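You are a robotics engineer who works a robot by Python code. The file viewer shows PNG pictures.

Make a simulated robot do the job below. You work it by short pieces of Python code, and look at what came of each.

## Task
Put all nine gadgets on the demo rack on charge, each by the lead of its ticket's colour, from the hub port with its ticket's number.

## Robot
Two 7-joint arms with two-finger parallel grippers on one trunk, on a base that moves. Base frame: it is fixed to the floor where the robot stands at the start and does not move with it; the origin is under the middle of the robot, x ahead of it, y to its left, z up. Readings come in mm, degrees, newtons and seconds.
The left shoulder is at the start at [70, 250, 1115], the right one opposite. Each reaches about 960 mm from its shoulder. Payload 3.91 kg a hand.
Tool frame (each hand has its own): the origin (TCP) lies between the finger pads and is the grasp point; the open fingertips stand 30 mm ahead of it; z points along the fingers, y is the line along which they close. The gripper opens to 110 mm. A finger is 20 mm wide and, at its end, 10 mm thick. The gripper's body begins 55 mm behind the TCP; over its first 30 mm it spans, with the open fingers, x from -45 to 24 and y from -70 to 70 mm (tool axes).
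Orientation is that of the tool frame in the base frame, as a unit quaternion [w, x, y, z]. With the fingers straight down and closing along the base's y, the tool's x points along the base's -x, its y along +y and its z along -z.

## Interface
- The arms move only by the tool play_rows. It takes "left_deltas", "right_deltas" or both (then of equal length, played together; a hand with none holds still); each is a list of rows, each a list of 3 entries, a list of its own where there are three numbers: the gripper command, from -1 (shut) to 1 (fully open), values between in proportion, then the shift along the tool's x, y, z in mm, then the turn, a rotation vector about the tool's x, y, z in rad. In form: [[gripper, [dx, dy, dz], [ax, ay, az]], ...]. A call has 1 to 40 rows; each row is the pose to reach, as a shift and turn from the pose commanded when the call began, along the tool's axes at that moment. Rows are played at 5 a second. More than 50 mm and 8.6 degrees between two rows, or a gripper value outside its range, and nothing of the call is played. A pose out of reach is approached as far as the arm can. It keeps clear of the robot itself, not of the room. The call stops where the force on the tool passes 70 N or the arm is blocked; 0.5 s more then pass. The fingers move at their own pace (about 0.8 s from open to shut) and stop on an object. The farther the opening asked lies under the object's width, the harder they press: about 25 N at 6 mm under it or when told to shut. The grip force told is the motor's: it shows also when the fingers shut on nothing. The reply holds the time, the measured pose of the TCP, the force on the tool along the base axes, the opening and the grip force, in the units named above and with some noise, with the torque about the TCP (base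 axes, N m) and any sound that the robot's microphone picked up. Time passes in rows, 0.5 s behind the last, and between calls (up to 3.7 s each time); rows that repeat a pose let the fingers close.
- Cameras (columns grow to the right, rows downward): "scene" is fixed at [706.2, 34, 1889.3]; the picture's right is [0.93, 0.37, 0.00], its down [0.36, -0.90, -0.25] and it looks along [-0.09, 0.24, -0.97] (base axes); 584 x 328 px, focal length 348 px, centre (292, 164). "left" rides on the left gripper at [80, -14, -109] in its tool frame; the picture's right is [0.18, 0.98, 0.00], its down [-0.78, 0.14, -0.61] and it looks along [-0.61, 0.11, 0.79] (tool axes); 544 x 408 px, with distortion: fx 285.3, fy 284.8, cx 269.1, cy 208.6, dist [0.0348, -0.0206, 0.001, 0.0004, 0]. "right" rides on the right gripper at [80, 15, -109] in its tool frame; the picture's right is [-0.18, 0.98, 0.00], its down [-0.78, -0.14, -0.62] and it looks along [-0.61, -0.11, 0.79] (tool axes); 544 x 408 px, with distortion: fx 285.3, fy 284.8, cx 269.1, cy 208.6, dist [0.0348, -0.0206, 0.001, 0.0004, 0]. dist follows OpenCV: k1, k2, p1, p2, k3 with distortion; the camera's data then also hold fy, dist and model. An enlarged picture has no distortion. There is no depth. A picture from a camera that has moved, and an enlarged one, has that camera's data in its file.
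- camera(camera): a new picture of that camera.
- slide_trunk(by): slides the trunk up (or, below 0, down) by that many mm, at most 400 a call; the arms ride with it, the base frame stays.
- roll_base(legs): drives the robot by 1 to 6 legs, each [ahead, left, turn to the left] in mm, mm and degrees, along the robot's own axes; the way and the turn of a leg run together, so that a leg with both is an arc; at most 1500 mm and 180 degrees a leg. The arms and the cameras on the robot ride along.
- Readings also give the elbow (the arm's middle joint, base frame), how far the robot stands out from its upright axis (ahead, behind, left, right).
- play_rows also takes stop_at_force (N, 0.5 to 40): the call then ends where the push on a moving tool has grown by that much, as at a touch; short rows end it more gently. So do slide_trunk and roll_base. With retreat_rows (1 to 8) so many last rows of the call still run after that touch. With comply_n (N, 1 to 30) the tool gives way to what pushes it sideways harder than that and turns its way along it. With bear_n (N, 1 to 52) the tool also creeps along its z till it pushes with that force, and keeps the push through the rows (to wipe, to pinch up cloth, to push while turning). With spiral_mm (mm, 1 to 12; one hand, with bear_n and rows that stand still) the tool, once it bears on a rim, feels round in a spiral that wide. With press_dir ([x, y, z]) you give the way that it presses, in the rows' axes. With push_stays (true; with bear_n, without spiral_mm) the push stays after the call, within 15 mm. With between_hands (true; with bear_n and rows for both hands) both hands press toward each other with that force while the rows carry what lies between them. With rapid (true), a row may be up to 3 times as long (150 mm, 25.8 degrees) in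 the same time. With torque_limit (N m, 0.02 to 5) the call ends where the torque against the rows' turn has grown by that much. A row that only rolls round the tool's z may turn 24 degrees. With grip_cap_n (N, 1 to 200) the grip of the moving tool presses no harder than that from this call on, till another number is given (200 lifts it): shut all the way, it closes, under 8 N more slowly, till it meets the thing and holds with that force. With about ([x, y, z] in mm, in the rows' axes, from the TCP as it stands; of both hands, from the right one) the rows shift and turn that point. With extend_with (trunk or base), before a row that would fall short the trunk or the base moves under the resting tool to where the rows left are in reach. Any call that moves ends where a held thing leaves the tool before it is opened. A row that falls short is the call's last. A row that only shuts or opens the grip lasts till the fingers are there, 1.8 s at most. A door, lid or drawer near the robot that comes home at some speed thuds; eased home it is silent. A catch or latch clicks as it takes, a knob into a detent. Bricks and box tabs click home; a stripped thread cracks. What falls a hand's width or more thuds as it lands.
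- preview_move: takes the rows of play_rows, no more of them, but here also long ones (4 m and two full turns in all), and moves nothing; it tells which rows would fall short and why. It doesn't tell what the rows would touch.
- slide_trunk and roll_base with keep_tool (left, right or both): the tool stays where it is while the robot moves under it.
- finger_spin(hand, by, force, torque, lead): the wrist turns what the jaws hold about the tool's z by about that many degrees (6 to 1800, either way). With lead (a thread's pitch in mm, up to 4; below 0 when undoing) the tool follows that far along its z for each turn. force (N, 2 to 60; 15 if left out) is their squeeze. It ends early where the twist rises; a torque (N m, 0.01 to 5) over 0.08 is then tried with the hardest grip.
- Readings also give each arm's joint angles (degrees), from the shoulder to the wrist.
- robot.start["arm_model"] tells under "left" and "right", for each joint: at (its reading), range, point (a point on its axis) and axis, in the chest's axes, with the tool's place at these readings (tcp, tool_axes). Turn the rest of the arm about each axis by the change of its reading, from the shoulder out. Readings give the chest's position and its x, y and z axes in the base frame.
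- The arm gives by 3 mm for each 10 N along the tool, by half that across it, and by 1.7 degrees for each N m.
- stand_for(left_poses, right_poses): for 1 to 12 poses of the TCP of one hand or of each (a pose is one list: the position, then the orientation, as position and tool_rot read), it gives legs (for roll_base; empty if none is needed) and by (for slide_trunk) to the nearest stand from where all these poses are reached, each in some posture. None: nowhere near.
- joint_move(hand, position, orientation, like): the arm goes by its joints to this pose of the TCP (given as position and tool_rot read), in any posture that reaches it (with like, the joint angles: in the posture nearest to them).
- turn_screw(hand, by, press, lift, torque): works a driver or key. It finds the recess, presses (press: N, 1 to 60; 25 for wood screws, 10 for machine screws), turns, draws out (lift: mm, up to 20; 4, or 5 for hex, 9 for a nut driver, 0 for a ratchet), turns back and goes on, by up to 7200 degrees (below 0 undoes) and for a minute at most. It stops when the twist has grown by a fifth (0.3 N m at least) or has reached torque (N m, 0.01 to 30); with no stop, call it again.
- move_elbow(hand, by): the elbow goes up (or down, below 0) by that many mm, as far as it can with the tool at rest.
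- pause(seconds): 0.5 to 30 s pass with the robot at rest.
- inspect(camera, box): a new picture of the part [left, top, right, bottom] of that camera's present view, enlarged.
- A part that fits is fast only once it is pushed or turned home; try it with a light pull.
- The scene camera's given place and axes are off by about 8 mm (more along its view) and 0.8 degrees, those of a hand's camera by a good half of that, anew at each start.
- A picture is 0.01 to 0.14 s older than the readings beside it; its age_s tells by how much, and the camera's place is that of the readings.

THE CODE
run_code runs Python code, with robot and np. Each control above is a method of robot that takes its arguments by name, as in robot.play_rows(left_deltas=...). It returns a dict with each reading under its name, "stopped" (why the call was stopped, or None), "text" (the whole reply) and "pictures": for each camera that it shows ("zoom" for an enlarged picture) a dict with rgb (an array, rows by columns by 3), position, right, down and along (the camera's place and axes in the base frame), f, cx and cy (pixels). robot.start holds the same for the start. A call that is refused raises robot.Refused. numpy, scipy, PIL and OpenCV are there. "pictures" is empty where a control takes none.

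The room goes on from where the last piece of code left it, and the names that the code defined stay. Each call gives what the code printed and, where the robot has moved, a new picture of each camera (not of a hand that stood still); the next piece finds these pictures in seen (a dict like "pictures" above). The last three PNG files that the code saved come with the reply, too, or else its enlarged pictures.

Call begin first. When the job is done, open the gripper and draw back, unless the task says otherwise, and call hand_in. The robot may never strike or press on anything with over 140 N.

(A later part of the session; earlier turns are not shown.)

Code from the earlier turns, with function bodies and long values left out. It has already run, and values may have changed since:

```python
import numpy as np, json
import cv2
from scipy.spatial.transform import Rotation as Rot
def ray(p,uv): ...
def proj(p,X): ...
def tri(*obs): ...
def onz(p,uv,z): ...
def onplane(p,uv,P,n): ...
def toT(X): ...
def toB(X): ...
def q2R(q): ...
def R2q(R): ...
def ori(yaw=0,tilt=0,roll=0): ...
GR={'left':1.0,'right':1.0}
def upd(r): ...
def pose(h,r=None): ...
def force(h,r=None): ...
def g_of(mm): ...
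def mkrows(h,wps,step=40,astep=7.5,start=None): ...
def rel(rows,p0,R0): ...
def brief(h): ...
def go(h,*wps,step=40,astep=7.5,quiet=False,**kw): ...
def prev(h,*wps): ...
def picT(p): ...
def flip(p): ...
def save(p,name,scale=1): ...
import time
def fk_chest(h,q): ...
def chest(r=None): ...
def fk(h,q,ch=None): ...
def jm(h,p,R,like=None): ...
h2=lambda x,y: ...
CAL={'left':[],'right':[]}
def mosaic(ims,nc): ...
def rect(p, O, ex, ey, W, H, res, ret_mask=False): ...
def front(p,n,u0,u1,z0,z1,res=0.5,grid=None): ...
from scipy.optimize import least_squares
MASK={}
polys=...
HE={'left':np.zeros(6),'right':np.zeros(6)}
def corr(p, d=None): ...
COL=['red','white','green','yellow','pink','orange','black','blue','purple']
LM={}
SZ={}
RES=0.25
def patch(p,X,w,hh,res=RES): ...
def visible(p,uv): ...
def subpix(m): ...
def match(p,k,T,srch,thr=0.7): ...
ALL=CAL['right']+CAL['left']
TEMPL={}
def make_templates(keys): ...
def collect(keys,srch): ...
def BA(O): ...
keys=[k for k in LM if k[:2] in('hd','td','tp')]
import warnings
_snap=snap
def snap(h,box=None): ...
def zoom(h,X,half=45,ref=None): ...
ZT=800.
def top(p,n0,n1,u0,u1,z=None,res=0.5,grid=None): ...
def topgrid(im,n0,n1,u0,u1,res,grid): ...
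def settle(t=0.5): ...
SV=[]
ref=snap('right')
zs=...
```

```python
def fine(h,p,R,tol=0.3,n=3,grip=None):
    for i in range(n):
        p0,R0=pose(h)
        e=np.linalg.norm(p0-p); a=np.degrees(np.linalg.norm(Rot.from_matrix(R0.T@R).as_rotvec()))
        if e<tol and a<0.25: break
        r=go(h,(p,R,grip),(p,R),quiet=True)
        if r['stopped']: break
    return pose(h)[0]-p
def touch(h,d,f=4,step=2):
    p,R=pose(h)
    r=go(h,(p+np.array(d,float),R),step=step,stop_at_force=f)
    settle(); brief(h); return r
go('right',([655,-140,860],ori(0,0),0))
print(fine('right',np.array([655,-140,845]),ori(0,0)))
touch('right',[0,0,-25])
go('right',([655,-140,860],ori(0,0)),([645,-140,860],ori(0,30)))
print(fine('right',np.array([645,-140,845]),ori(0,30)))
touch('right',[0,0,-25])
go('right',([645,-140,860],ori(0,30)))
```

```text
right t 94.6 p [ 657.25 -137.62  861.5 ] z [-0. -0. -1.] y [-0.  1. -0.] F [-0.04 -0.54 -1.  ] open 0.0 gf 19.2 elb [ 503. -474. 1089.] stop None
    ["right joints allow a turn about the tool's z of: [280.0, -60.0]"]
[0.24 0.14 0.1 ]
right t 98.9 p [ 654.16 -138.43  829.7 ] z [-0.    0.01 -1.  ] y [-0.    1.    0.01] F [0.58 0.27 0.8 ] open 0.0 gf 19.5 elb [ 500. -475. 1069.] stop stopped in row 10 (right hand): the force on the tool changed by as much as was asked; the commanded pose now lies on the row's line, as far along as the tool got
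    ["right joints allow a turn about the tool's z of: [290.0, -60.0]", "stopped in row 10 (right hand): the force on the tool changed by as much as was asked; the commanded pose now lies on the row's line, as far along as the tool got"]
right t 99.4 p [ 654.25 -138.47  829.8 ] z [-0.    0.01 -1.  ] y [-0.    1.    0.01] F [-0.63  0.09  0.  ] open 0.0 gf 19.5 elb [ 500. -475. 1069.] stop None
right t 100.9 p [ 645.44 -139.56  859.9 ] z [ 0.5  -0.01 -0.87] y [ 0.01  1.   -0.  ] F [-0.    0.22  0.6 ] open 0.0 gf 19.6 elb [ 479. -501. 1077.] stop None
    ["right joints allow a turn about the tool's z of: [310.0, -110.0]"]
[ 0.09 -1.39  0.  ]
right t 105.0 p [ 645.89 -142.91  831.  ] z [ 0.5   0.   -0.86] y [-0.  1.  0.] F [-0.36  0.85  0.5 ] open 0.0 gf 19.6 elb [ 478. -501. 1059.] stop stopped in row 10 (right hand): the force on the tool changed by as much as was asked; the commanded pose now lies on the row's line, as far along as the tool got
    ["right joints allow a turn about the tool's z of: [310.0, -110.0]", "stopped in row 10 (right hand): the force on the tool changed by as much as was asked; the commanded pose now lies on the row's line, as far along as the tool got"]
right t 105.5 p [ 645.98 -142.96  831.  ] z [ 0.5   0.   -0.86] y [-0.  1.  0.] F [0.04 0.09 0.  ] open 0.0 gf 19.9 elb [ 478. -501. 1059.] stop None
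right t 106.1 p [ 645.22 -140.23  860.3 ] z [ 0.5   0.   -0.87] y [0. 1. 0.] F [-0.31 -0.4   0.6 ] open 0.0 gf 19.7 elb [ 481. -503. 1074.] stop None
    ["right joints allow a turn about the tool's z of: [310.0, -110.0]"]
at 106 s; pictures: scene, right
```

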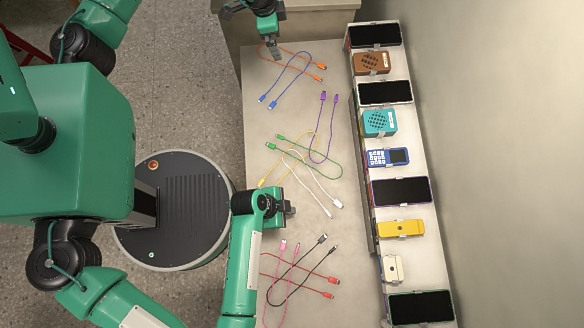

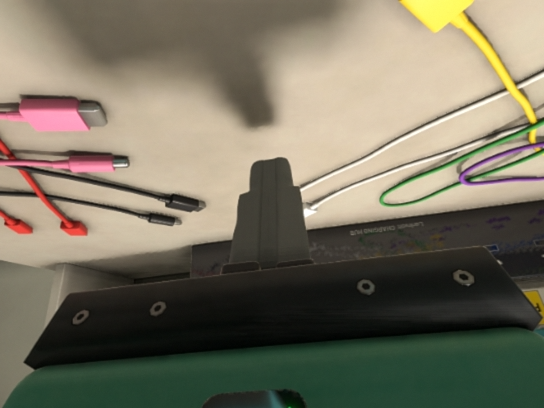

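```python
def step(h,d,rot=None,n=1,**kw):
    p,R=pose(h)
    rv=np.zeros(3) if rot is None else R.T@np.radians(rot)
    row=[GR[h],[float(x) for x in R.T@np.array(d,float)],[float(x) for x in rv]]
    return upd(robot.play_rows(**{h+'_deltas':[row]*n},**kw))
go('right',([740,-140,900],ori(0,30)))
p0,R0=pose('right');c=np.zeros(3)
for ax in (1,2,0):
    for d in [.5]*5+[-.5]*8+[.5]*3:
        dd=np.zeros(3);dd[ax]=d;c+=dd
        step('right',dd);p,R=pose('right')
        print(ax,c,p-p0-c,np.degrees(Rot.from_matrix(R@R0.T).as_rotvec()).round(1))
```

```text
right t 107.0 p [ 737.7  -136.73  899.7 ] z [ 0.5   0.   -0.87] y [0. 1. 0.] F [-0.58 -0.05 -0.4 ] open 0.0 gf 20.0 elb [ 499. -480. 1099.] stop None
    ["right joints allow a turn about the tool's z of: [320.0, -90.0]"]
1 [0.  0.5 0. ] [ 1.16 -0.19  0.3 ] [ 0.1 -0.1  0.1]
1 [0. 1. 0.] [ 0.98 -0.6   0.4 ] [ 0.1 -0.1  0.1]
1 [0.  1.5 0. ] [ 0.98 -1.1   0.4 ] [ 0.1 -0.1  0.1]
1 [0. 2. 0.] [1.52 0.15 0.8 ] [ 0.1 -0.1  0.1]
1 [0.  2.5 0. ] [0.18 0.76 1.7 ] [ 0.1 -0.1  0.1]
1 [0. 2. 0.] [0.09 0.86 1.8 ] [ 0.1 -0.1  0.1]
1 [0.  1.5 0. ] [ 1.7  -0.34  0.3 ] [ 0.1 -0.1  0.1]
1 [0. 1. 0.] [ 1.39 -1.36 -0.1 ] [ 0.1 -0.1  0.1]
1 [0.  0.5 0. ] [ 0.94 -1.53  0.3 ] [ 0.1 -0.1  0.1]
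1 [0. 0. 0.] [ 2.01 -0.67  0.3 ] [ 0.1 -0.1  0.1]
1 [ 0.  -0.5  0. ] [ 2.01 -0.17  0.3 ] [ 0.1 -0.1  0.1]
1 [ 0. -1.  0.] [ 1.57 -0.34  0.1 ] [ 0.1 -0.1  0.1]
1 [ 0.  -1.5  0. ] [ 1.39 -0.2   0.2 ] [ 0.1 -0.1  0.1]
1 [ 0. -1.  0.] [ 1.3  -0.65  0.2 ] [ 0.1 -0.1  0.1]
1 [ 0.  -0.5  0. ] [ 0.45 -1.06 -0.3 ] [ 0.1 -0.1  0.1]
1 [0. 0. 0.] [ 0.54 -1.61 -0.4 ] [ 0.1 -0.1  0.1]
2 [0.  0.  0.5] [ 0.54 -1.61 -0.9 ] [ 0.1 -0.1  0.1]
2 [0. 0. 1.] [ 0.58 -1.52 -1.4 ] [ 0.1 -0.1  0.1]
2 [0.  0.  1.5] [ 1.97 -1.43  0.7 ] [ 0.1 -0.1  0.1]
2 [0. 0. 2.] [ 1.97 -0.98  0.3 ] [ 0.1 -0.1  0.1]
2 [0.  0.  2.5] [ 1.97 -0.98 -0.2 ] [ 0.1 -0.1  0.1]
2 [0. 0. 2.] [ 2.01 -0.89  0.3 ] [ 0.1 -0.1  0.1]
2 [0.  0.  1.5] [ 1.92 -0.85  0.8 ] [ 0.1 -0.1  0.1]
2 [0. 0. 1.] [ 1.92 -0.85  1.3 ] [ 0.1 -0.1  0.1]
2 [0.  0.  0.5] [ 1.3  -1.43  0.8 ] [ 0.1 -0.1  0.1]
2 [0. 0. 0.] [ 1.21 -0.94  1.4 ] [ 0.1 -0.1  0.1]
2 [ 0.   0.  -0.5] [ 0.98 -0.94  1.6 ] [ 0.1 -0.1  0.1]
2 [ 0.  0. -1.] [ 0.98 -0.94  2.1 ] [ 0.1 -0.1  0.1]
2 [ 0.   0.  -1.5] [ 0.94 -1.03  2.5 ] [ 0.1 -0.1  0.1]
2 [ 0.  0. -1.] [ 0.94 -1.03  2.  ] [ 0.1 -0.1  0.1]
2 [ 0.   0.  -0.5] [ 0.94 -1.03  1.6 ] [ 0.1 -0.1  0.1]
2 [0. 0. 0.] [ 0.94 -1.03  1.1 ] [ 0.1 -0.1  0.1]
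0 [0.5 0.  0. ] [ 1.92 -0.53  0.7 ] [ 0.1 -0.1  0.1]
0 [1. 0. 0.] [ 1.42 -0.53  0.7 ] [ 0.1 -0.1  0.1]
0 [1.5 0.  0. ] [ 0.83 -0.94  0.5 ] [ 0.1 -0.1  0.1]
0 [2. 0. 0.] [ 0.91 -0.67 -0.1 ] [ 0.1 -0.1  0.1]
0 [2.5 0.  0. ] [ 0.68 -1.7  -0.2 ] [ 0.1 -0.1  0.1]
0 [2. 0. 0.] [-0.12 -1.83  1.4 ] [ 0.1 -0.1  0.1]
0 [1.5 0.  0. ] [ 0.38 -1.38  1.3 ] [ 0.1 -0.1  0.1]
0 [1. 0. 0.] [ 0.79 -1.79  1.5 ] [ 0.1 -0.1  0.1]
0 [0.5 0.  0. ] [ 0.08 -1.3   0.5 ] [ 0.1 -0.1  0.1]
0 [0. 0. 0.] [ 1.92 -1.07 -0.1 ] [ 0.1 -0.1  0.1]
0 [-0.5  0.   0. ] [-0.57 -1.03 -0.5 ] [ 0.1 -0.1  0.1]
0 [-1.  0.  0.] [-0.61 -2.33  0.1 ] [ 0.1 -0.1  0.1]
0 [-1.5  0.   0. ] [-0.02 -2.37  0.  ] [ 0.1 -0.1  0.1]
0 [-1.  0.  0.] [ 0.91 -1.3   0.6 ] [ 0.1 -0.1  0.1]
0 [-0.5  0.   0. ] [-0.04 -1.07  0.8 ] [ 0.1 -0.1  0.1]
0 [0. 0. 0.] [ 1.66 -1.16  0.  ] [ 0.1 -0.1  0.1]
at 128 s; pictures: scene, right
```

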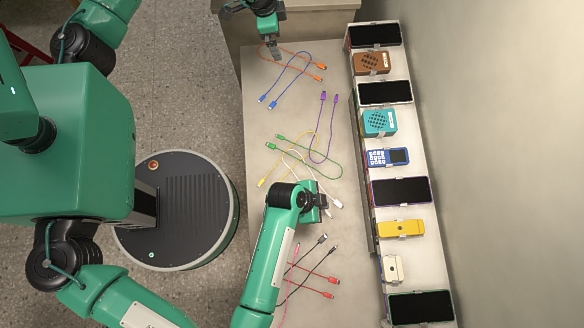

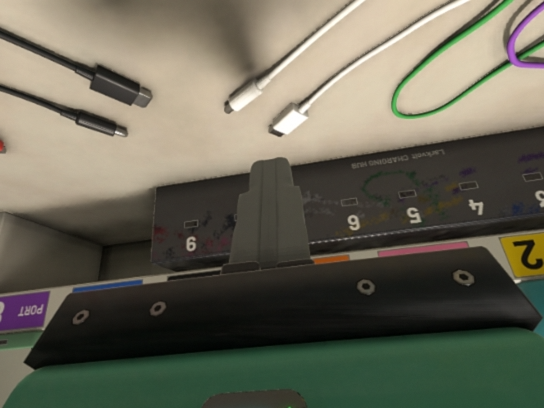

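```python
for k in LM:
    if k[:2]=='hp': LM[k][0]=873.3; LM[k][2]=848
    if k[0]=='s': LM[k][0]=877; LM[k][2]-=2
ZV={}
def survey(h,us):
    for u in us:
        r=go(h,([795,u,955],ori(0,35),110),quiet=True);settle()
        if r['stopped'] or 'out of reach' in r['text']: print(u,r['text'][-300:])
        ref=snap(h); ALL.append(ref)
        for k in LM:
            if k[0]=='s' or k[:2]=='hp':
                d=LM[k]-ref['position']
                if abs(d[1])<150 and visible(ref,patch(ref,LM[k],18,12)[1]):
                    ZV.setdefault(k,[]).append(zoom(h,LM[k],45,ref))
go('right',([740,-140,950],ori(0,30),110),quiet=True)
survey('right',[-440,-395,-345,-295,-245,-195,-145,-95,-45,5])
go('right',([650,-300,1080],ori(0,20)),quiet=True)
survey('left',[370,340,295,245,195,145,95,45,-5,-55])
print({k:len(v) for k,v in ZV.items()})
def bestview(k):
    return min(ZV[k],key=lambda z:abs(z['position'][1]-LM[k][1]))
ims=[]
for k in ['s'+c for c in COL]+['hp%d'%i for i in range(1,10)]:
    z=bestview(k);X=LM[k];im=front(z,X[0],X[1]-12,X[1]+12,X[2]-8,X[2]+8,0.08).copy()
    cv2.drawMarker(im,(150,100),(0,255,0),0,10);cv2.putText(im,k,(5,15),0,0.5,(0,255,0));ims.append(im)
save(mosaic(ims,5),'a.png')
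```

```text
{'spurple': 3, 'hp9': 6, 'sblue': 3, 'hp8': 7, 'hp7': 8, 'sblack': 3, 'hp6': 8, 'hp5': 8, 'sorange': 3, 'hp4': 8, 'hp3': 8, 'spink': 4, 'hp2': 7, 'syellow': 4, 'sred': 3, 'hp1': 7, 'swhite': 3, 'sgreen': 3}
at 163 s; pictures: scene, right, left, a.png
```

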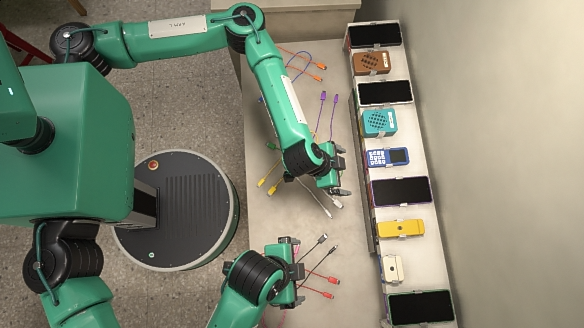

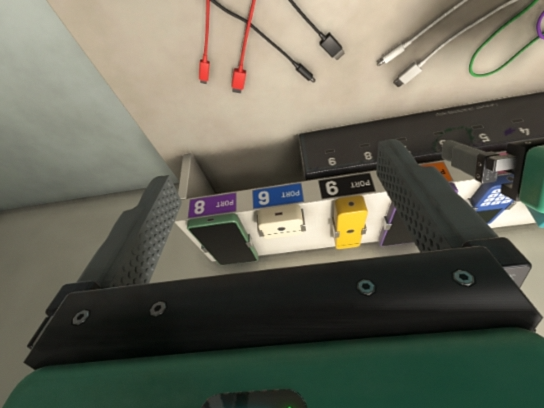

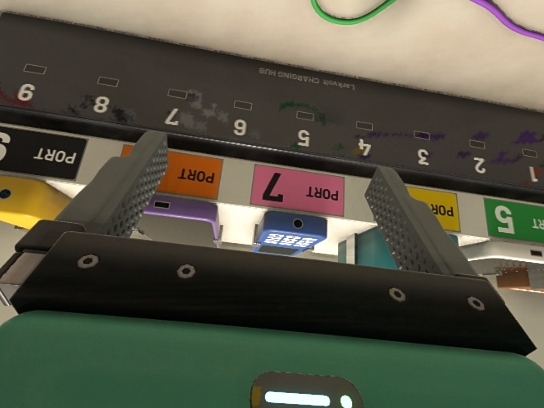

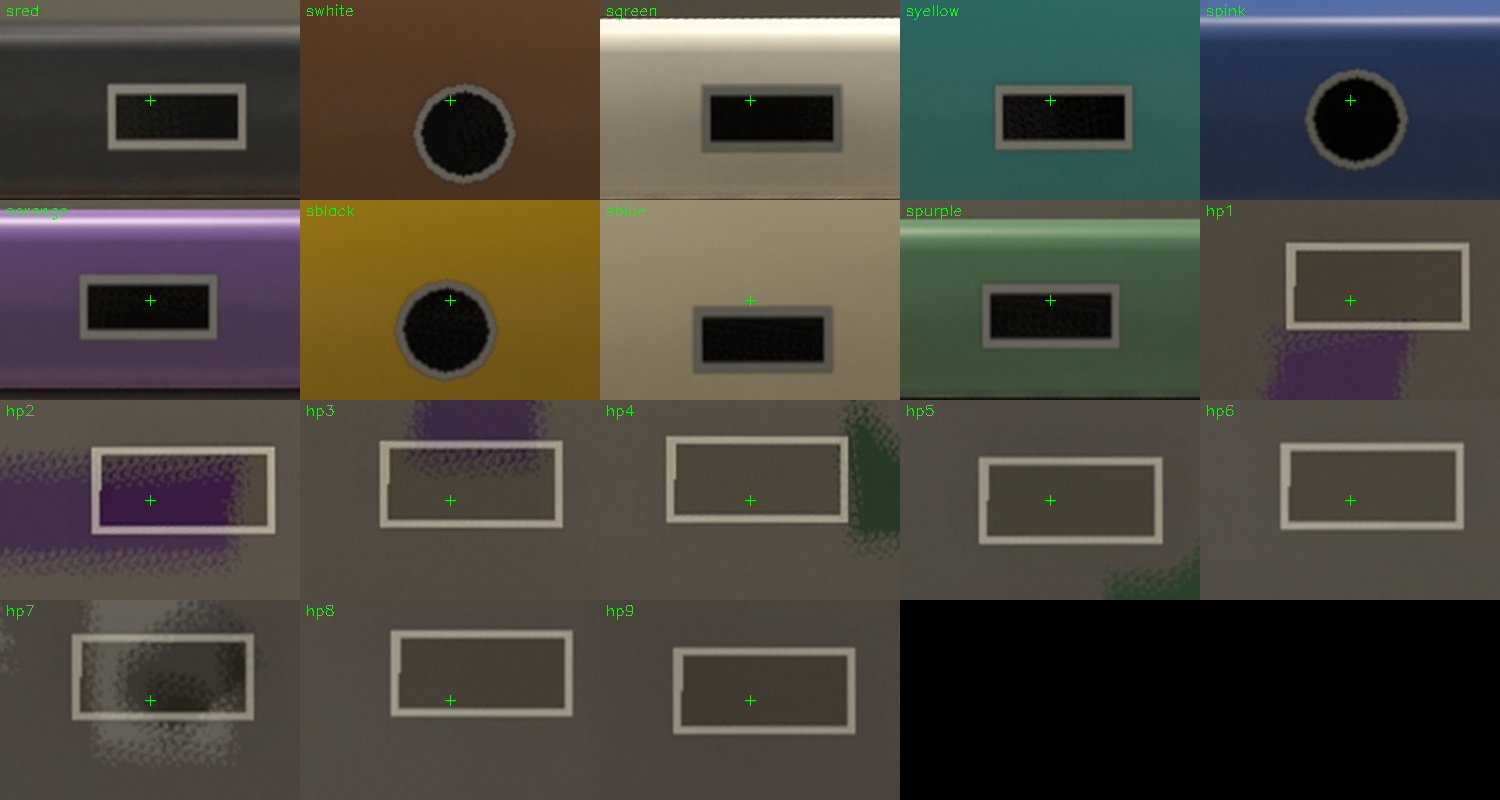

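```python
KIND={c:('B' if c in('white','pink','black') else 'C') for c in COL}
def synth(kind,res):
    S=6;r=res/S
    w,hh={'A':(16.2,8.4),'C':(11.0,4.9),'B':(8.0,8.0)}[kind]
    W=2*int(w/2/res)+1;H=2*int(hh/2/res)+1
    x=(np.arange(W*S)-(W*S-1)/2)*r;y=(np.arange(H*S)-(H*S-1)/2)*r;x,y=np.meshgrid(np.abs(x),np.abs(y))
    if kind=='A': im=((x<7.35)&(y<3.45))&~((x<6.72)&(y<2.85))
    elif kind=='C': im=~((x<4.9)&(y<1.85))
    else: im=np.hypot(x,y)>3.4
    return cv2.GaussianBlur(cv2.resize(im.astype(np.float32),(W,H),interpolation=cv2.INTER_AREA),(0,0),0.12/res)
def findsock(z,k,srch=5,res=0.1):
    kind='A' if k[:2]=='hp' else KIND[k[1:]];T=synth(kind,res);X=LM[k]
    im,_=patch(z,X,T.shape[1]*res+2*srch,T.shape[0]*res+2*srch,res)
    if kind!='A': im=np.minimum(im,70)
    m=cv2.matchTemplate(im,T,cv2.TM_CCOEFF_NORMED);v,x,y=subpix(m)
    return X+np.array([0,-(x-(m.shape[1]-1)/2)*res,-(y-(m.shape[0]-1)/2)*res]),v
OBS=[]
for k,zs in ZV.items():
    for z in zs:
        Y,v=findsock(z,k)
        if v>0.6:
            j=[j for j,p in enumerate(ALL) if p['cam']==z['cam'] and np.allclose(p['tcp'][0],z['tcp'][0])][0]
            OBS.append((j,k,proj(corr(ALL[j]),Y)))
print(len(OBS),sum(len(v) for v in ZV.values()))
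O=collect(keys,4); 
from collections import Counter
from scipy.sparse import lil_matrix
O2=O+OBS;cnt=Counter(k for _,k,_ in O2);ks=[k for k in cnt if cnt[k]>=2];O2=[o for o in O2 if o[1] in ks];idx={k:i for i,k in enumerate(ks)}
by={}
for j,k,uv in O2: by.setdefault(j,[]).append((idx[k],uv,0.08 if (k[0]=='s' or k[:2]=='hp') else 0.2))
by={j:tuple(np.array([e[i] for e in v]) for i in range(3)) for j,v in by.items()}
NJ=len(ALL);sig=np.array([.7,.7,.7,.0015,.0015,.0015])
def f(x):
    he={'left':x[:6],'right':x[6:12]};D=x[12:12+6*NJ].reshape(-1,6);X=x[12+6*NJ:].reshape(-1,3)
    return np.concatenate([((proj(corr(ALL[j],he[ALL[j]['cam']]+D[j]),X[ii])-uv)/sg[:,None]).ravel() for j,(ii,uv,sg) in by.items()]+[(D/sig).ravel()])
x0=np.concatenate([HE['left'],HE['right'],np.zeros(6*NJ)]+[LM[k] for k in ks])
t=time.time()
sol=least_squares(f,x0,loss='soft_l1',f_scale=1.5,x_scale=np.array([1,1,1,.005,.005,.005]*(2+NJ)+[1]*(3*len(ks))),max_nfev=25)
print(time.time()-t)
HE['left']=sol.x[:6];HE['right']=sol.x[6:12];D=sol.x[12:12+6*NJ].reshape(-1,6)
for k in ks: LM[k]=sol.x[12+6*NJ:].reshape(-1,3)[idx[k]]
for h in HE: print(h,HE[h][:3],np.degrees(HE[h][3:]))
print('pose sd',D.std(0)[:3],np.degrees(D.std(0)[3:]),'res',np.median(np.abs(f(sol.x))))
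for k in ['hp%d'%i for i in range(1,10)]+['s'+c for c in COL]+['td'+c for c in COL]: print(k,LM[k],cnt[k])
```

```text
96 96
40.11569046974182
left [-4.33 -0.38  3.43] [-0.03 -0.26  0.51]
right [ 0.15 -0.12  5.05] [ 0.31 -0.03  0.  ]
pose sd [0.45 0.48 0.54] [0.06 0.05 0.06] res 0.20223871902529536
hp1 [873.82 180.96 849.12] 7
hp2 [873.69 128.95 849.19] 7
hp3 [873.69  76.96 849.21] 8
hp4 [873.67  24.97 849.24] 8
hp5 [873.61 -27.02 849.19] 8
hp6 [873.65 -79.04 849.21] 8
hp7 [ 873.53 -131.06  849.21] 8
hp8 [ 873.58 -183.06  849.2 ] 7
hp9 [ 873.52 -235.03  849.26] 6
sred [875.45 365.52 940.69] 3
swhite [874.02 267.12 947.11] 3
sgreen [874.13 169.09 941.09] 3
syellow [874.03  71.08 955.14] 4
spink [874.17 -26.95 942.16] 4
sorange [ 873.86 -125.18  941.18] 3
sblack [ 873.63 -223.22  947.21] 3
sblue [ 873.88 -320.98  947.1 ] 3
spurple [ 874.87 -419.26  940.77] 3
tdred [878.34 344.45 920.13] 7
tdwhite [878.02 247.43 919.53] 8
tdgreen [877.9  149.27 919.62] 12
tdyellow [877.62  51.15 913.64] 16
tdpink [877.68 -48.52 919.24] 14
tdorange [ 877.59 -144.16  912.92] 10
tdblack [ 877.53 -245.12  914.12] 8
tdblue [ 877.51 -341.54  915.26] 9
tdpurple [ 877.65 -438.62  917.14] 5
at 163 s; pictures: none, as the robot has not moved
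```

```python
for k in LM:
    if k[0]=='s': LM[k][0]=873.9
go('left',([740,150,960],ori(0,20)),([765,270,900],ori(0,-5)));settle()
ref=snap('left')
za=[zoom('left',X,45,ref) for X in ([792,240,804],[832,228,803],[780,310,803])]
go('left',([740,270,880],ori(0,35)));settle()
ref=snap('left')
zb=[zoom('left',X,45,ref) for X in ([792,240,804],[832,228,803],[780,310,803])]
save(mosaic([z['rgb'] for z in za+zb],3),'a.png')
```

```text
left t 165.3 p [768.01 270.99 901.5 ] z [-0.09  0.   -1.  ] y [0. 1. 0.] F [-0.09 -0.18 -0.6 ] open 109.9 gf 0.0 elb [ 486.  498. 1098.] stop None
    ["left joints allow a turn about the tool's z of: [30.0, -310.0]"]
left t 167.5 p [739.7  271.36 880.7 ] z [ 0.57 -0.01 -0.82] y [ 0.    1.   -0.01] F [0.36 0.94 0.4 ] open 109.9 gf 0.0 elb [ 409.  569. 1073.] stop None
    ["left joints allow a turn about the tool's z of: [60.0, -330.0]"]
at 168 s; pictures: scene, left, a.png
```

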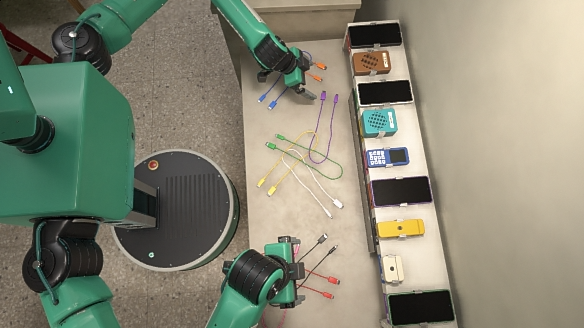

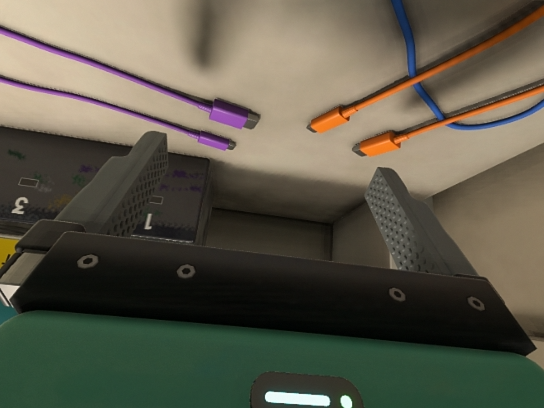

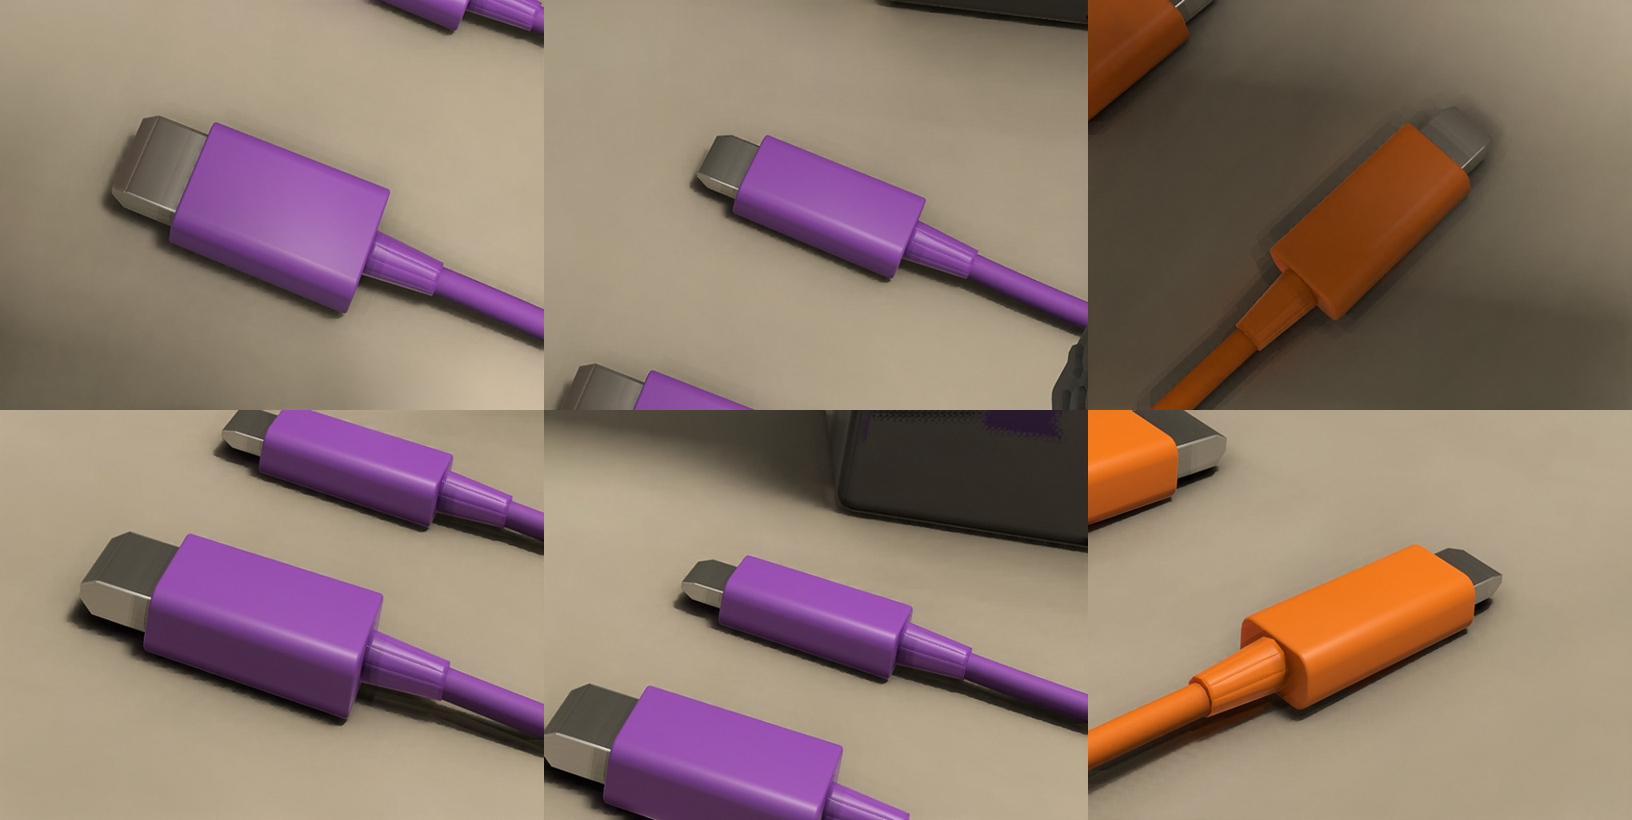

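```python
from scipy.optimize import minimize
from scipy.ndimage import map_coordinates
DIM={'A':dict(L=24,w=16,h=9,r=1.8,Ls=10,ws=12,hs=4.5),'C':dict(L=22,w=11,h=7,r=1.8,Ls=6.5,ws=8.3,hs=2.6),'B':dict(L=22,w=10,h=10,r=5,Ls=8,ws=5.5,hs=5.5)}
def ring(w,h,r,x):
    pts=[]
    for sy,sz,a0 in((1,1,0),(-1,1,90),(-1,-1,180),(1,-1,270)):
        for a in np.radians(a0+np.arange(0,91,22.5)): pts.append([x,sy*(w/2-r)+r*np.cos(a),sz*(h/2-r)+r*np.sin(a)])
    return np.array(pts)
def body_pts(d): return np.vstack([ring(d['w'],d['h'],d['r'],0),ring(d['w'],d['h'],d['r'],-d['L'])])
def shell_pts(d):
    r=d['ws']/2-.01 if d['ws']==d['hs'] else 0.05
    return np.vstack([ring(d['ws'],d['hs'],r,0),ring(d['ws'],d['hs'],r,d['Ls']-2),ring(d['ws']-2.2,max(d['hs']-2.2,.6),max(r-1.1,.05),d['Ls'])])
def PR(yaw,pitch=0,roll=0): return Rot.from_euler('ZYX',[yaw,-pitch,roll],degrees=True).as_matrix()
def hull(p,pts,P,R):
    uv=proj(p,pts@R.T+P); i=cv2.convexHull(uv.astype(np.float32),returnPoints=False)[:,0]; return uv[i]
def contour(hl,n=120):
    e=np.roll(hl,-1,0)-hl;l=np.linalg.norm(e,axis=1);c=np.concatenate([[0],np.cumsum(l)])
    t=(np.arange(n)+.5)/n*c[-1];i=np.searchsorted(c,t)-1
    pt=hl[i]+e[i]*((t-c[i])/l[i])[:,None];nr=np.stack([e[i,1],-e[i,0]],1)/l[i,None]
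    return pt,nr
def feat(p,sg):
    key=('feat',sg)
    if key not in p:
        f=p['rgb'].astype(np.float32)+12;s=f.sum(2,keepdims=True)
        F=np.concatenate([f/s*5,np.log(s)*0.35],2);F=cv2.GaussianBlur(F,(0,0),sg)
        p[key]=(cv2.Sobel(F,-1,1,0)/8*sg,cv2.Sobel(F,-1,0,1)/8*sg)
    return p[key]
def samp(im,pt): return cv2.remap(im,pt[None,:,0].astype(np.float32),pt[None,:,1].astype(np.float32),cv2.INTER_LINEAR)[0]
def escore(p,pts,P,R,sg):
    pt,nr=contour(hull(p,pts,P,R));gx,gy=feat(p,sg)
    g=samp(gx,pt)*nr[:,:1]+samp(gy,pt)*nr[:,1:]
    return np.sqrt(np.linalg.norm(g,axis=1)).mean()*.5+np.sqrt(np.linalg.norm(g.mean(0)))*.5
def overlay(p,kind,P,R,im=None,col=(0,255,0)):
    im=p['rgb'].copy() if im is None else im
    for pts in (body_pts(DIM[kind]),shell_pts(DIM[kind])):
        cv2.polylines(im,[(hull(p,pts,P,R)*16).astype(np.int32)],True,col,1,cv2.LINE_AA,4)
    return im
def fitplug(views,kind,n,u,yaw,rng=4,arng=12,free=False):
    # n,u: centre of the overmold
    d=DIM[kind];pts=body_pts(d)+[d['L']/2,0,0]
    def sc(x,sg):
        z,pi,ro=(x[3],x[4],x[5]) if len(x)>3 else (0,0,0)
        return -sum(escore(p,pts,np.array([x[0],x[1],ZT+d['h']/2+z]),PR(x[2],pi,ro),sg) for p in views)
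    st=max(1,rng/5)
    G=[(n+a,u+b,yaw+c) for a in np.arange(-rng,rng+.1,st) for b in np.arange(-rng,rng+.1,st) for c in np.arange(-arng,arng+.1,6)]
    x=np.array(min(G,key=lambda x:sc(x,5)))
    for sg in(4,2):
        x=minimize(sc,x,args=(sg,),method='Nelder-Mead',options=dict(initial_simplex=x+np.vstack([np.zeros(3),np.diag([.6,.6,3])]),xatol=.02,fatol=1e-5)).x
    if free:
        x=np.r_[x,0,0,0]
        for sg in(4,2): x=minimize(sc,x,args=(sg,),method='Nelder-Mead',options=dict(initial_simplex=x+np.vstack([np.zeros(6),np.diag([.6,.6,3,.6,3,6])]),xatol=.02,fatol=1e-5,maxfev=1500)).x
    else: x=np.r_[x,0,0,0]
    R=PR(*x[[2,4,5]]);P=np.array([x[0],x[1],ZT+d['h']/2+x[3]])+R[:,0]*d['L']/2
    return P,R,x
ims=[]
for i,(kind,n,u,yaw) in enumerate([('A',792,238,78),('C',831,226,73),('C',779,310,-30)]):
    vs=[za[i],zb[i]]
    P,R,x=fitplug(vs,kind,n,u,yaw)
    def sc(y,sg):
        d=dict(DIM[kind]);d['L'],d['w'],d['h']=y[3:6]
        return -sum(escore(p,body_pts(d),np.array([y[0],y[1],ZT+d['h']/2])+dd,PR(y[2]),sg) for p,dd in zip(vs,[np.zeros(3),np.array([y[6],y[7],0])]))
    y=np.r_[P[:2],x[2],[DIM[kind][k] for k in 'Lwh'],0,0]
    for sg in(4,2,1.2): y=minimize(sc,y,args=(sg,),method='Nelder-Mead',options=dict(initial_simplex=y+np.vstack([np.zeros(8),np.eye(8)*.5]),maxfev=3000)).x
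    print(kind,x,y)
    ims+=[overlay(vs[0],kind,np.array([y[0],y[1],ZT+y[5]/2]),PR(y[2])),overlay(vs[1],kind,np.array([y[0]+y[6],y[1]+y[7],ZT+y[5]/2]),PR(y[2]))]
save(mosaic(ims[0::2]+ims[1::2],3),'a.png')
```

```text
A [791.25 241.44  76.26   0.     0.     0.  ] [794.25 251.35  75.37  23.73  15.73   8.22  -0.01   1.7 ]
C [832.74 228.19  71.99   0.     0.     0.  ] [836.44 238.5   71.88  23.69  11.76   6.68   0.02   1.71]
C [778.46 309.22 -32.21   0.     0.     0.  ] [788.9  302.26 -33.18  23.65  11.8    6.35   0.64   1.71]
at 168 s; pictures: a.png
```

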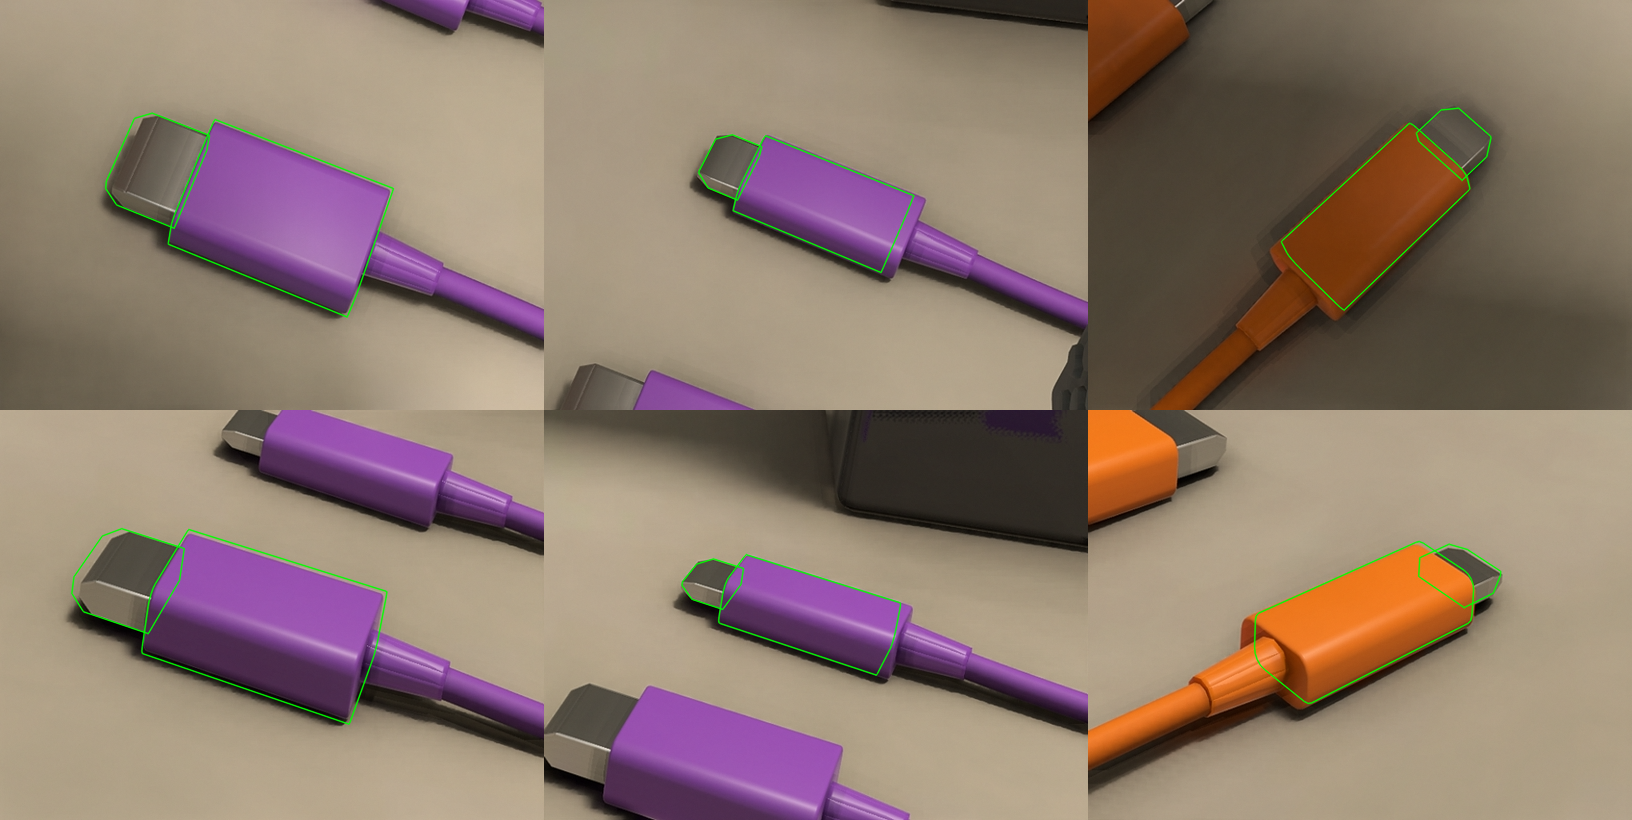

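```python
DIM['A'].update(L=24,w=16,h=8,Ls=9,r=1.5);DIM['C'].update(L=24,w=12,h=6.5,r=1.5);DIM['B'].update(L=24)
LT=np.array([10,0,30.])
def Lp(n,u,z,yaw,tilt=30):
    R=ori(yaw,tilt); return np.array([n,u,z],float)-R@LT,R
def Lnow(h):
    p,R=pose(h); return p+R@LT
def grip(h,mm,n=4,**kw):
    GR[h]=g_of(mm); r=step(h,[0,0,0],n=n,**kw); return r
def down(h,n,u,yaw,tilt,op,hover=18):
    p,R=Lp(n,u,ZT+hover,yaw,tilt)
    go(h,(p,R,op),(p,R),quiet=True); fine(h,p,R,tol=0.8,n=2)
def land(h,dz=22):
    p,R=pose(h);z=Lnow(h)[2]
    if z>ZT+9: step(h,[0,0,ZT+7-z],n=2)
    p,R=pose(h);z=Lnow(h)[2]
    r=go(h,(p+[0,0,ZT-3-z],R),step=1.5,stop_at_force=3,quiet=True)
    print('landed',Lnow(h),force(h),bool(r['stopped']))
go('left',([760,170,900],ori(20,20),30),Lp(812,158,850,40,20),quiet=True)
down('left',812,158,40,20,26)
a=snap('left');save(a,'a.png',2);brief('left');print(Lnow('left'))
save(top(a,740,880,80,260,res=0.25,grid=20),'b.png')
```

```text
left t 171.7 p [811.02 158.03 849.7 ] z [ 0.26  0.23 -0.94] y [-0.64  0.77  0.  ] F [-0.54  0.27 -0.3 ] open 25.8 gf 0.0 elb [ 534.  409. 1047.] stop None
[811.65 158.75 818.09]
at 172 s; pictures: scene, left, a.png, b.png
```

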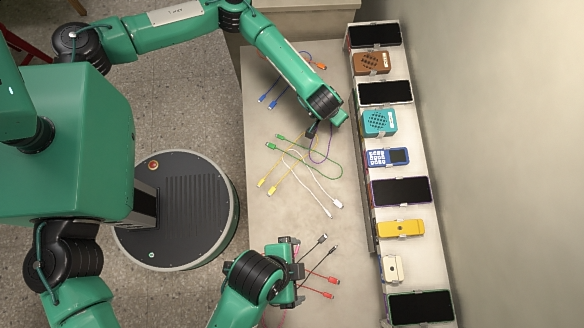

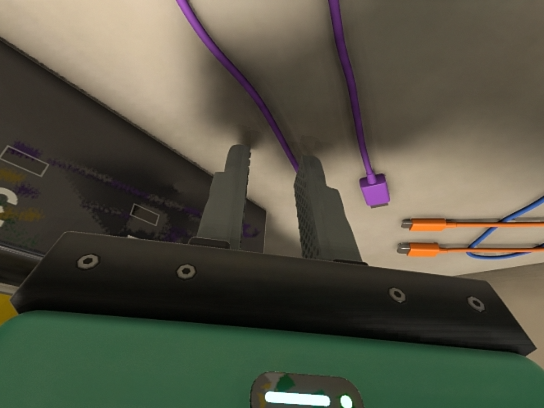

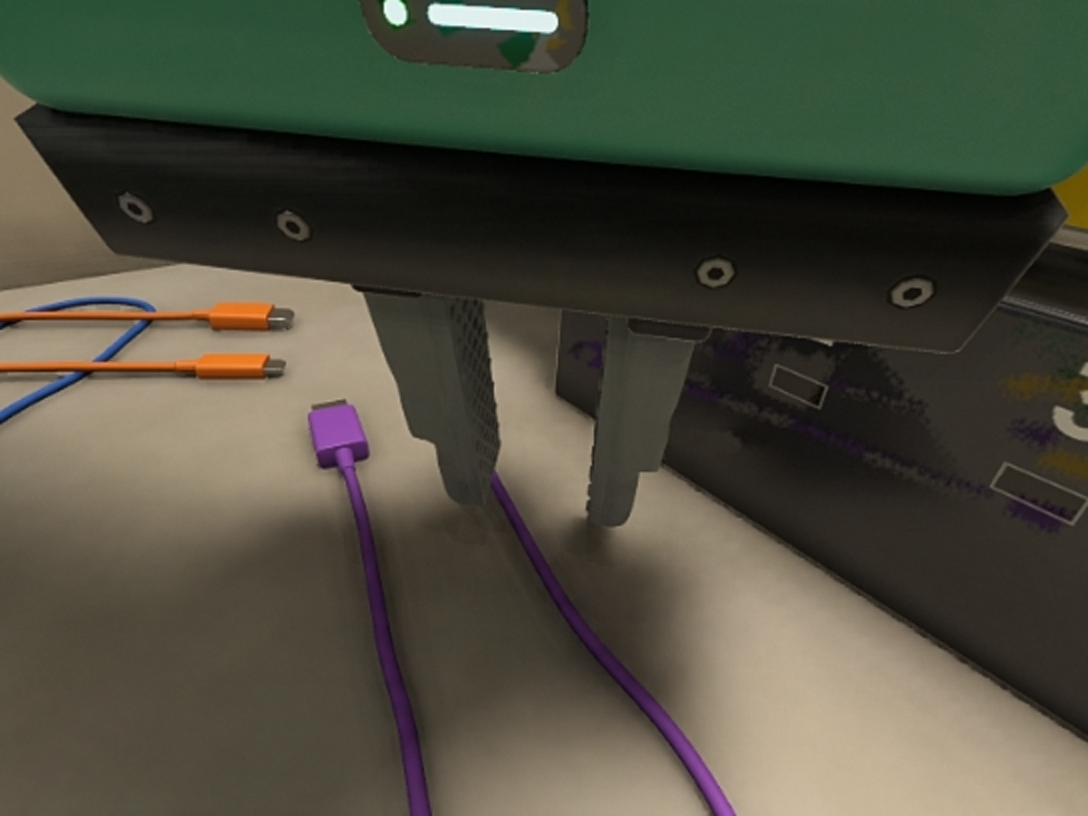

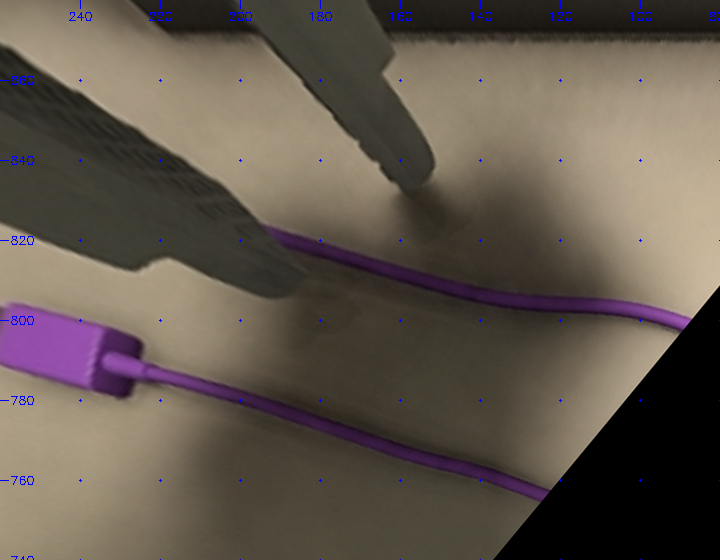

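```python
land('left')
r=grip('left',0,n=5,grip_cap_n=15);brief('left')
p,R=pose('left')
go('left',(p+[-15,0,45],R),step=15)
a=snap('left');save(a,'a.png',2)
```

```text
landed [810.72 159.11 799.29] [-0.31 -1.74 -0.4 ] True
left t 176.5 p [809.64 158.38 832.  ] z [ 0.27  0.23 -0.94] y [-0.64  0.77  0.  ] F [-0.63 -0.36  1.1 ] open 2.7 gf 16.3 elb [ 530.  407. 1042.] stop None
left t 178.2 p [795.19 158.99 878.2 ] z [ 0.27  0.23 -0.94] y [-0.64  0.77  0.  ] F [ 0.22 -0.89  0.  ] open 2.7 gf 15.6 elb [ 526.  421. 1064.] stop None
    ["left joints allow a turn about the tool's z of: [90.0, -280.0]"]
at 178 s; pictures: scene, left, a.png
```

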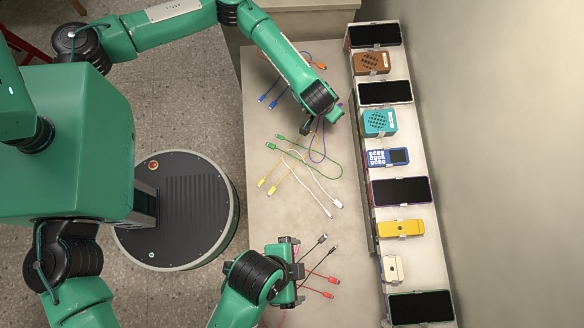

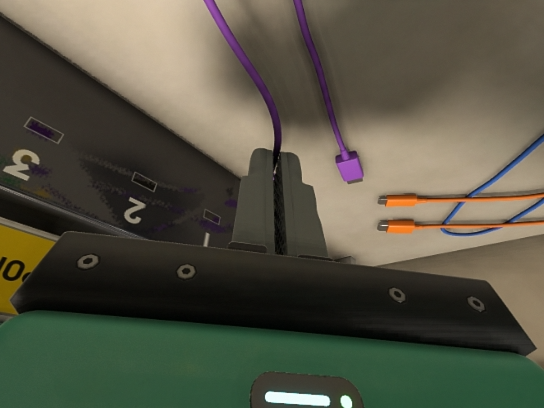

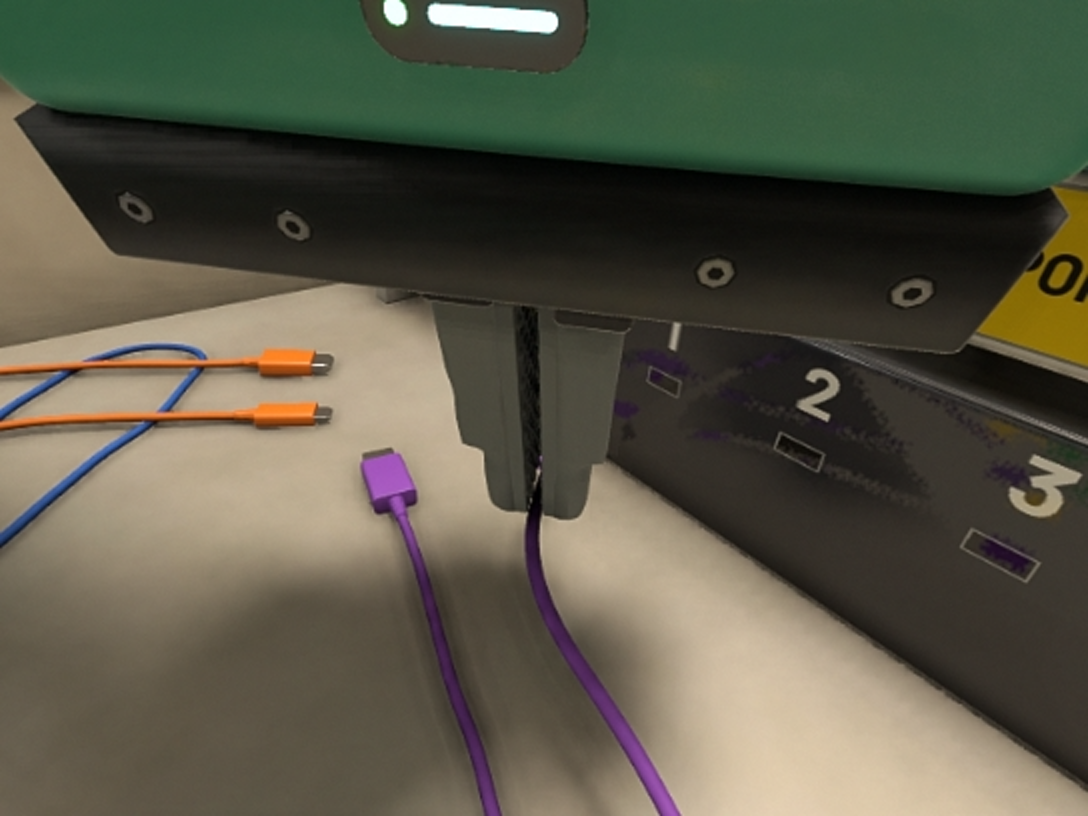

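```python
go('left',Lp(785,155,880,35,20),Lp(705,165,875,15,20),Lp(680,165,830,10,20),Lp(668,163,804,10,20),step=15)
grip('left',20,n=3)
go('left',Lp(668,163,860,10,20),([700,170,930],ori(0,-5),110),step=25);settle()
a=snap('left');save(top(a,600,860,0,340,res=0.3,grid=20),'b.png')
```

```text
left t 181.8 p [667.28 163.32 835.4 ] z [ 0.33  0.06 -0.94] y [-0.17  0.98 -0.  ] F [-0.54 -0.18  0.4 ] open 2.7 gf 14.9 elb [ 474.  499. 1041.] stop None
    ["left joints allow a turn about the tool's z of: [80.0, -310.0]"]
left t 185.5 p [699.29 170.15 931.3 ] z [-0.09 -0.01 -1.  ] y [-0.    1.   -0.01] F [ 0.49  0.54 -0.6 ] open 109.7 gf 0.0 elb [ 503.  475. 1094.] stop None
    ["left joints allow a turn about the tool's z of: [50.0, -290.0]"]
at 186 s; pictures: scene, left, b.png
```

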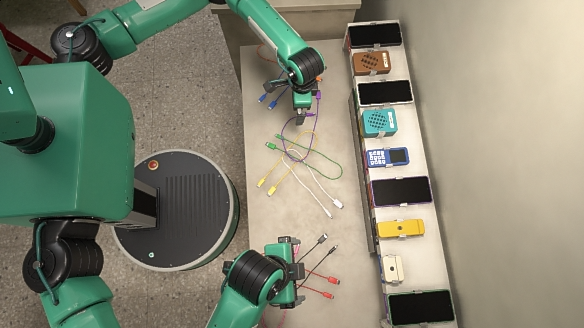

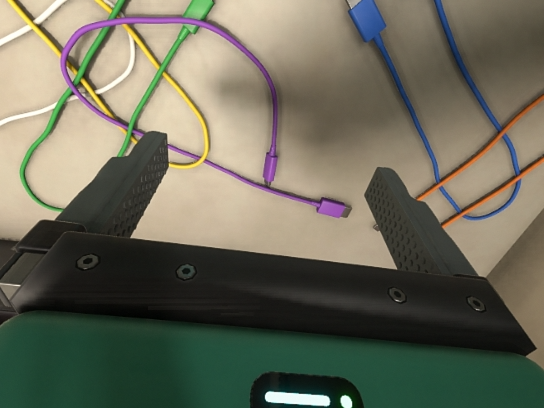

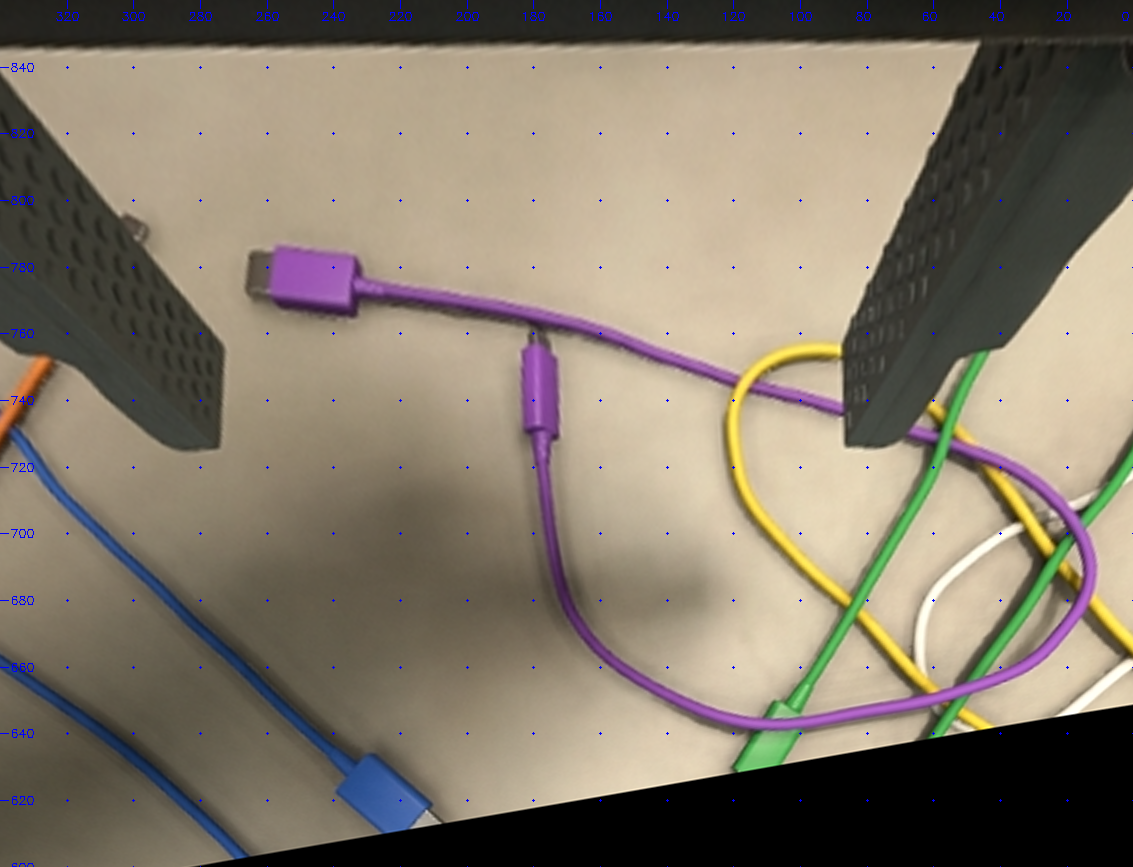

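```python
z1=zoom('left',[742,178,804])
go('left',([715,150,900],ori(30,15)));settle()
z2=zoom('left',[742,178,804])
save(mosaic([z1['rgb'],z2['rgb']],2),'a.png')
```

```text
left t 187.3 p [715.19 151.17 898.5 ] z [ 0.23  0.13 -0.96] y [-0.49  0.87  0.  ] F [-0.67  0.45  0.1 ] open 109.7 gf 0.0 elb [ 512.  461. 1080.] stop None
    ["left joints allow a turn about the tool's z of: [90.0, -270.0]"]
at 188 s; pictures: scene, left, a.png
```

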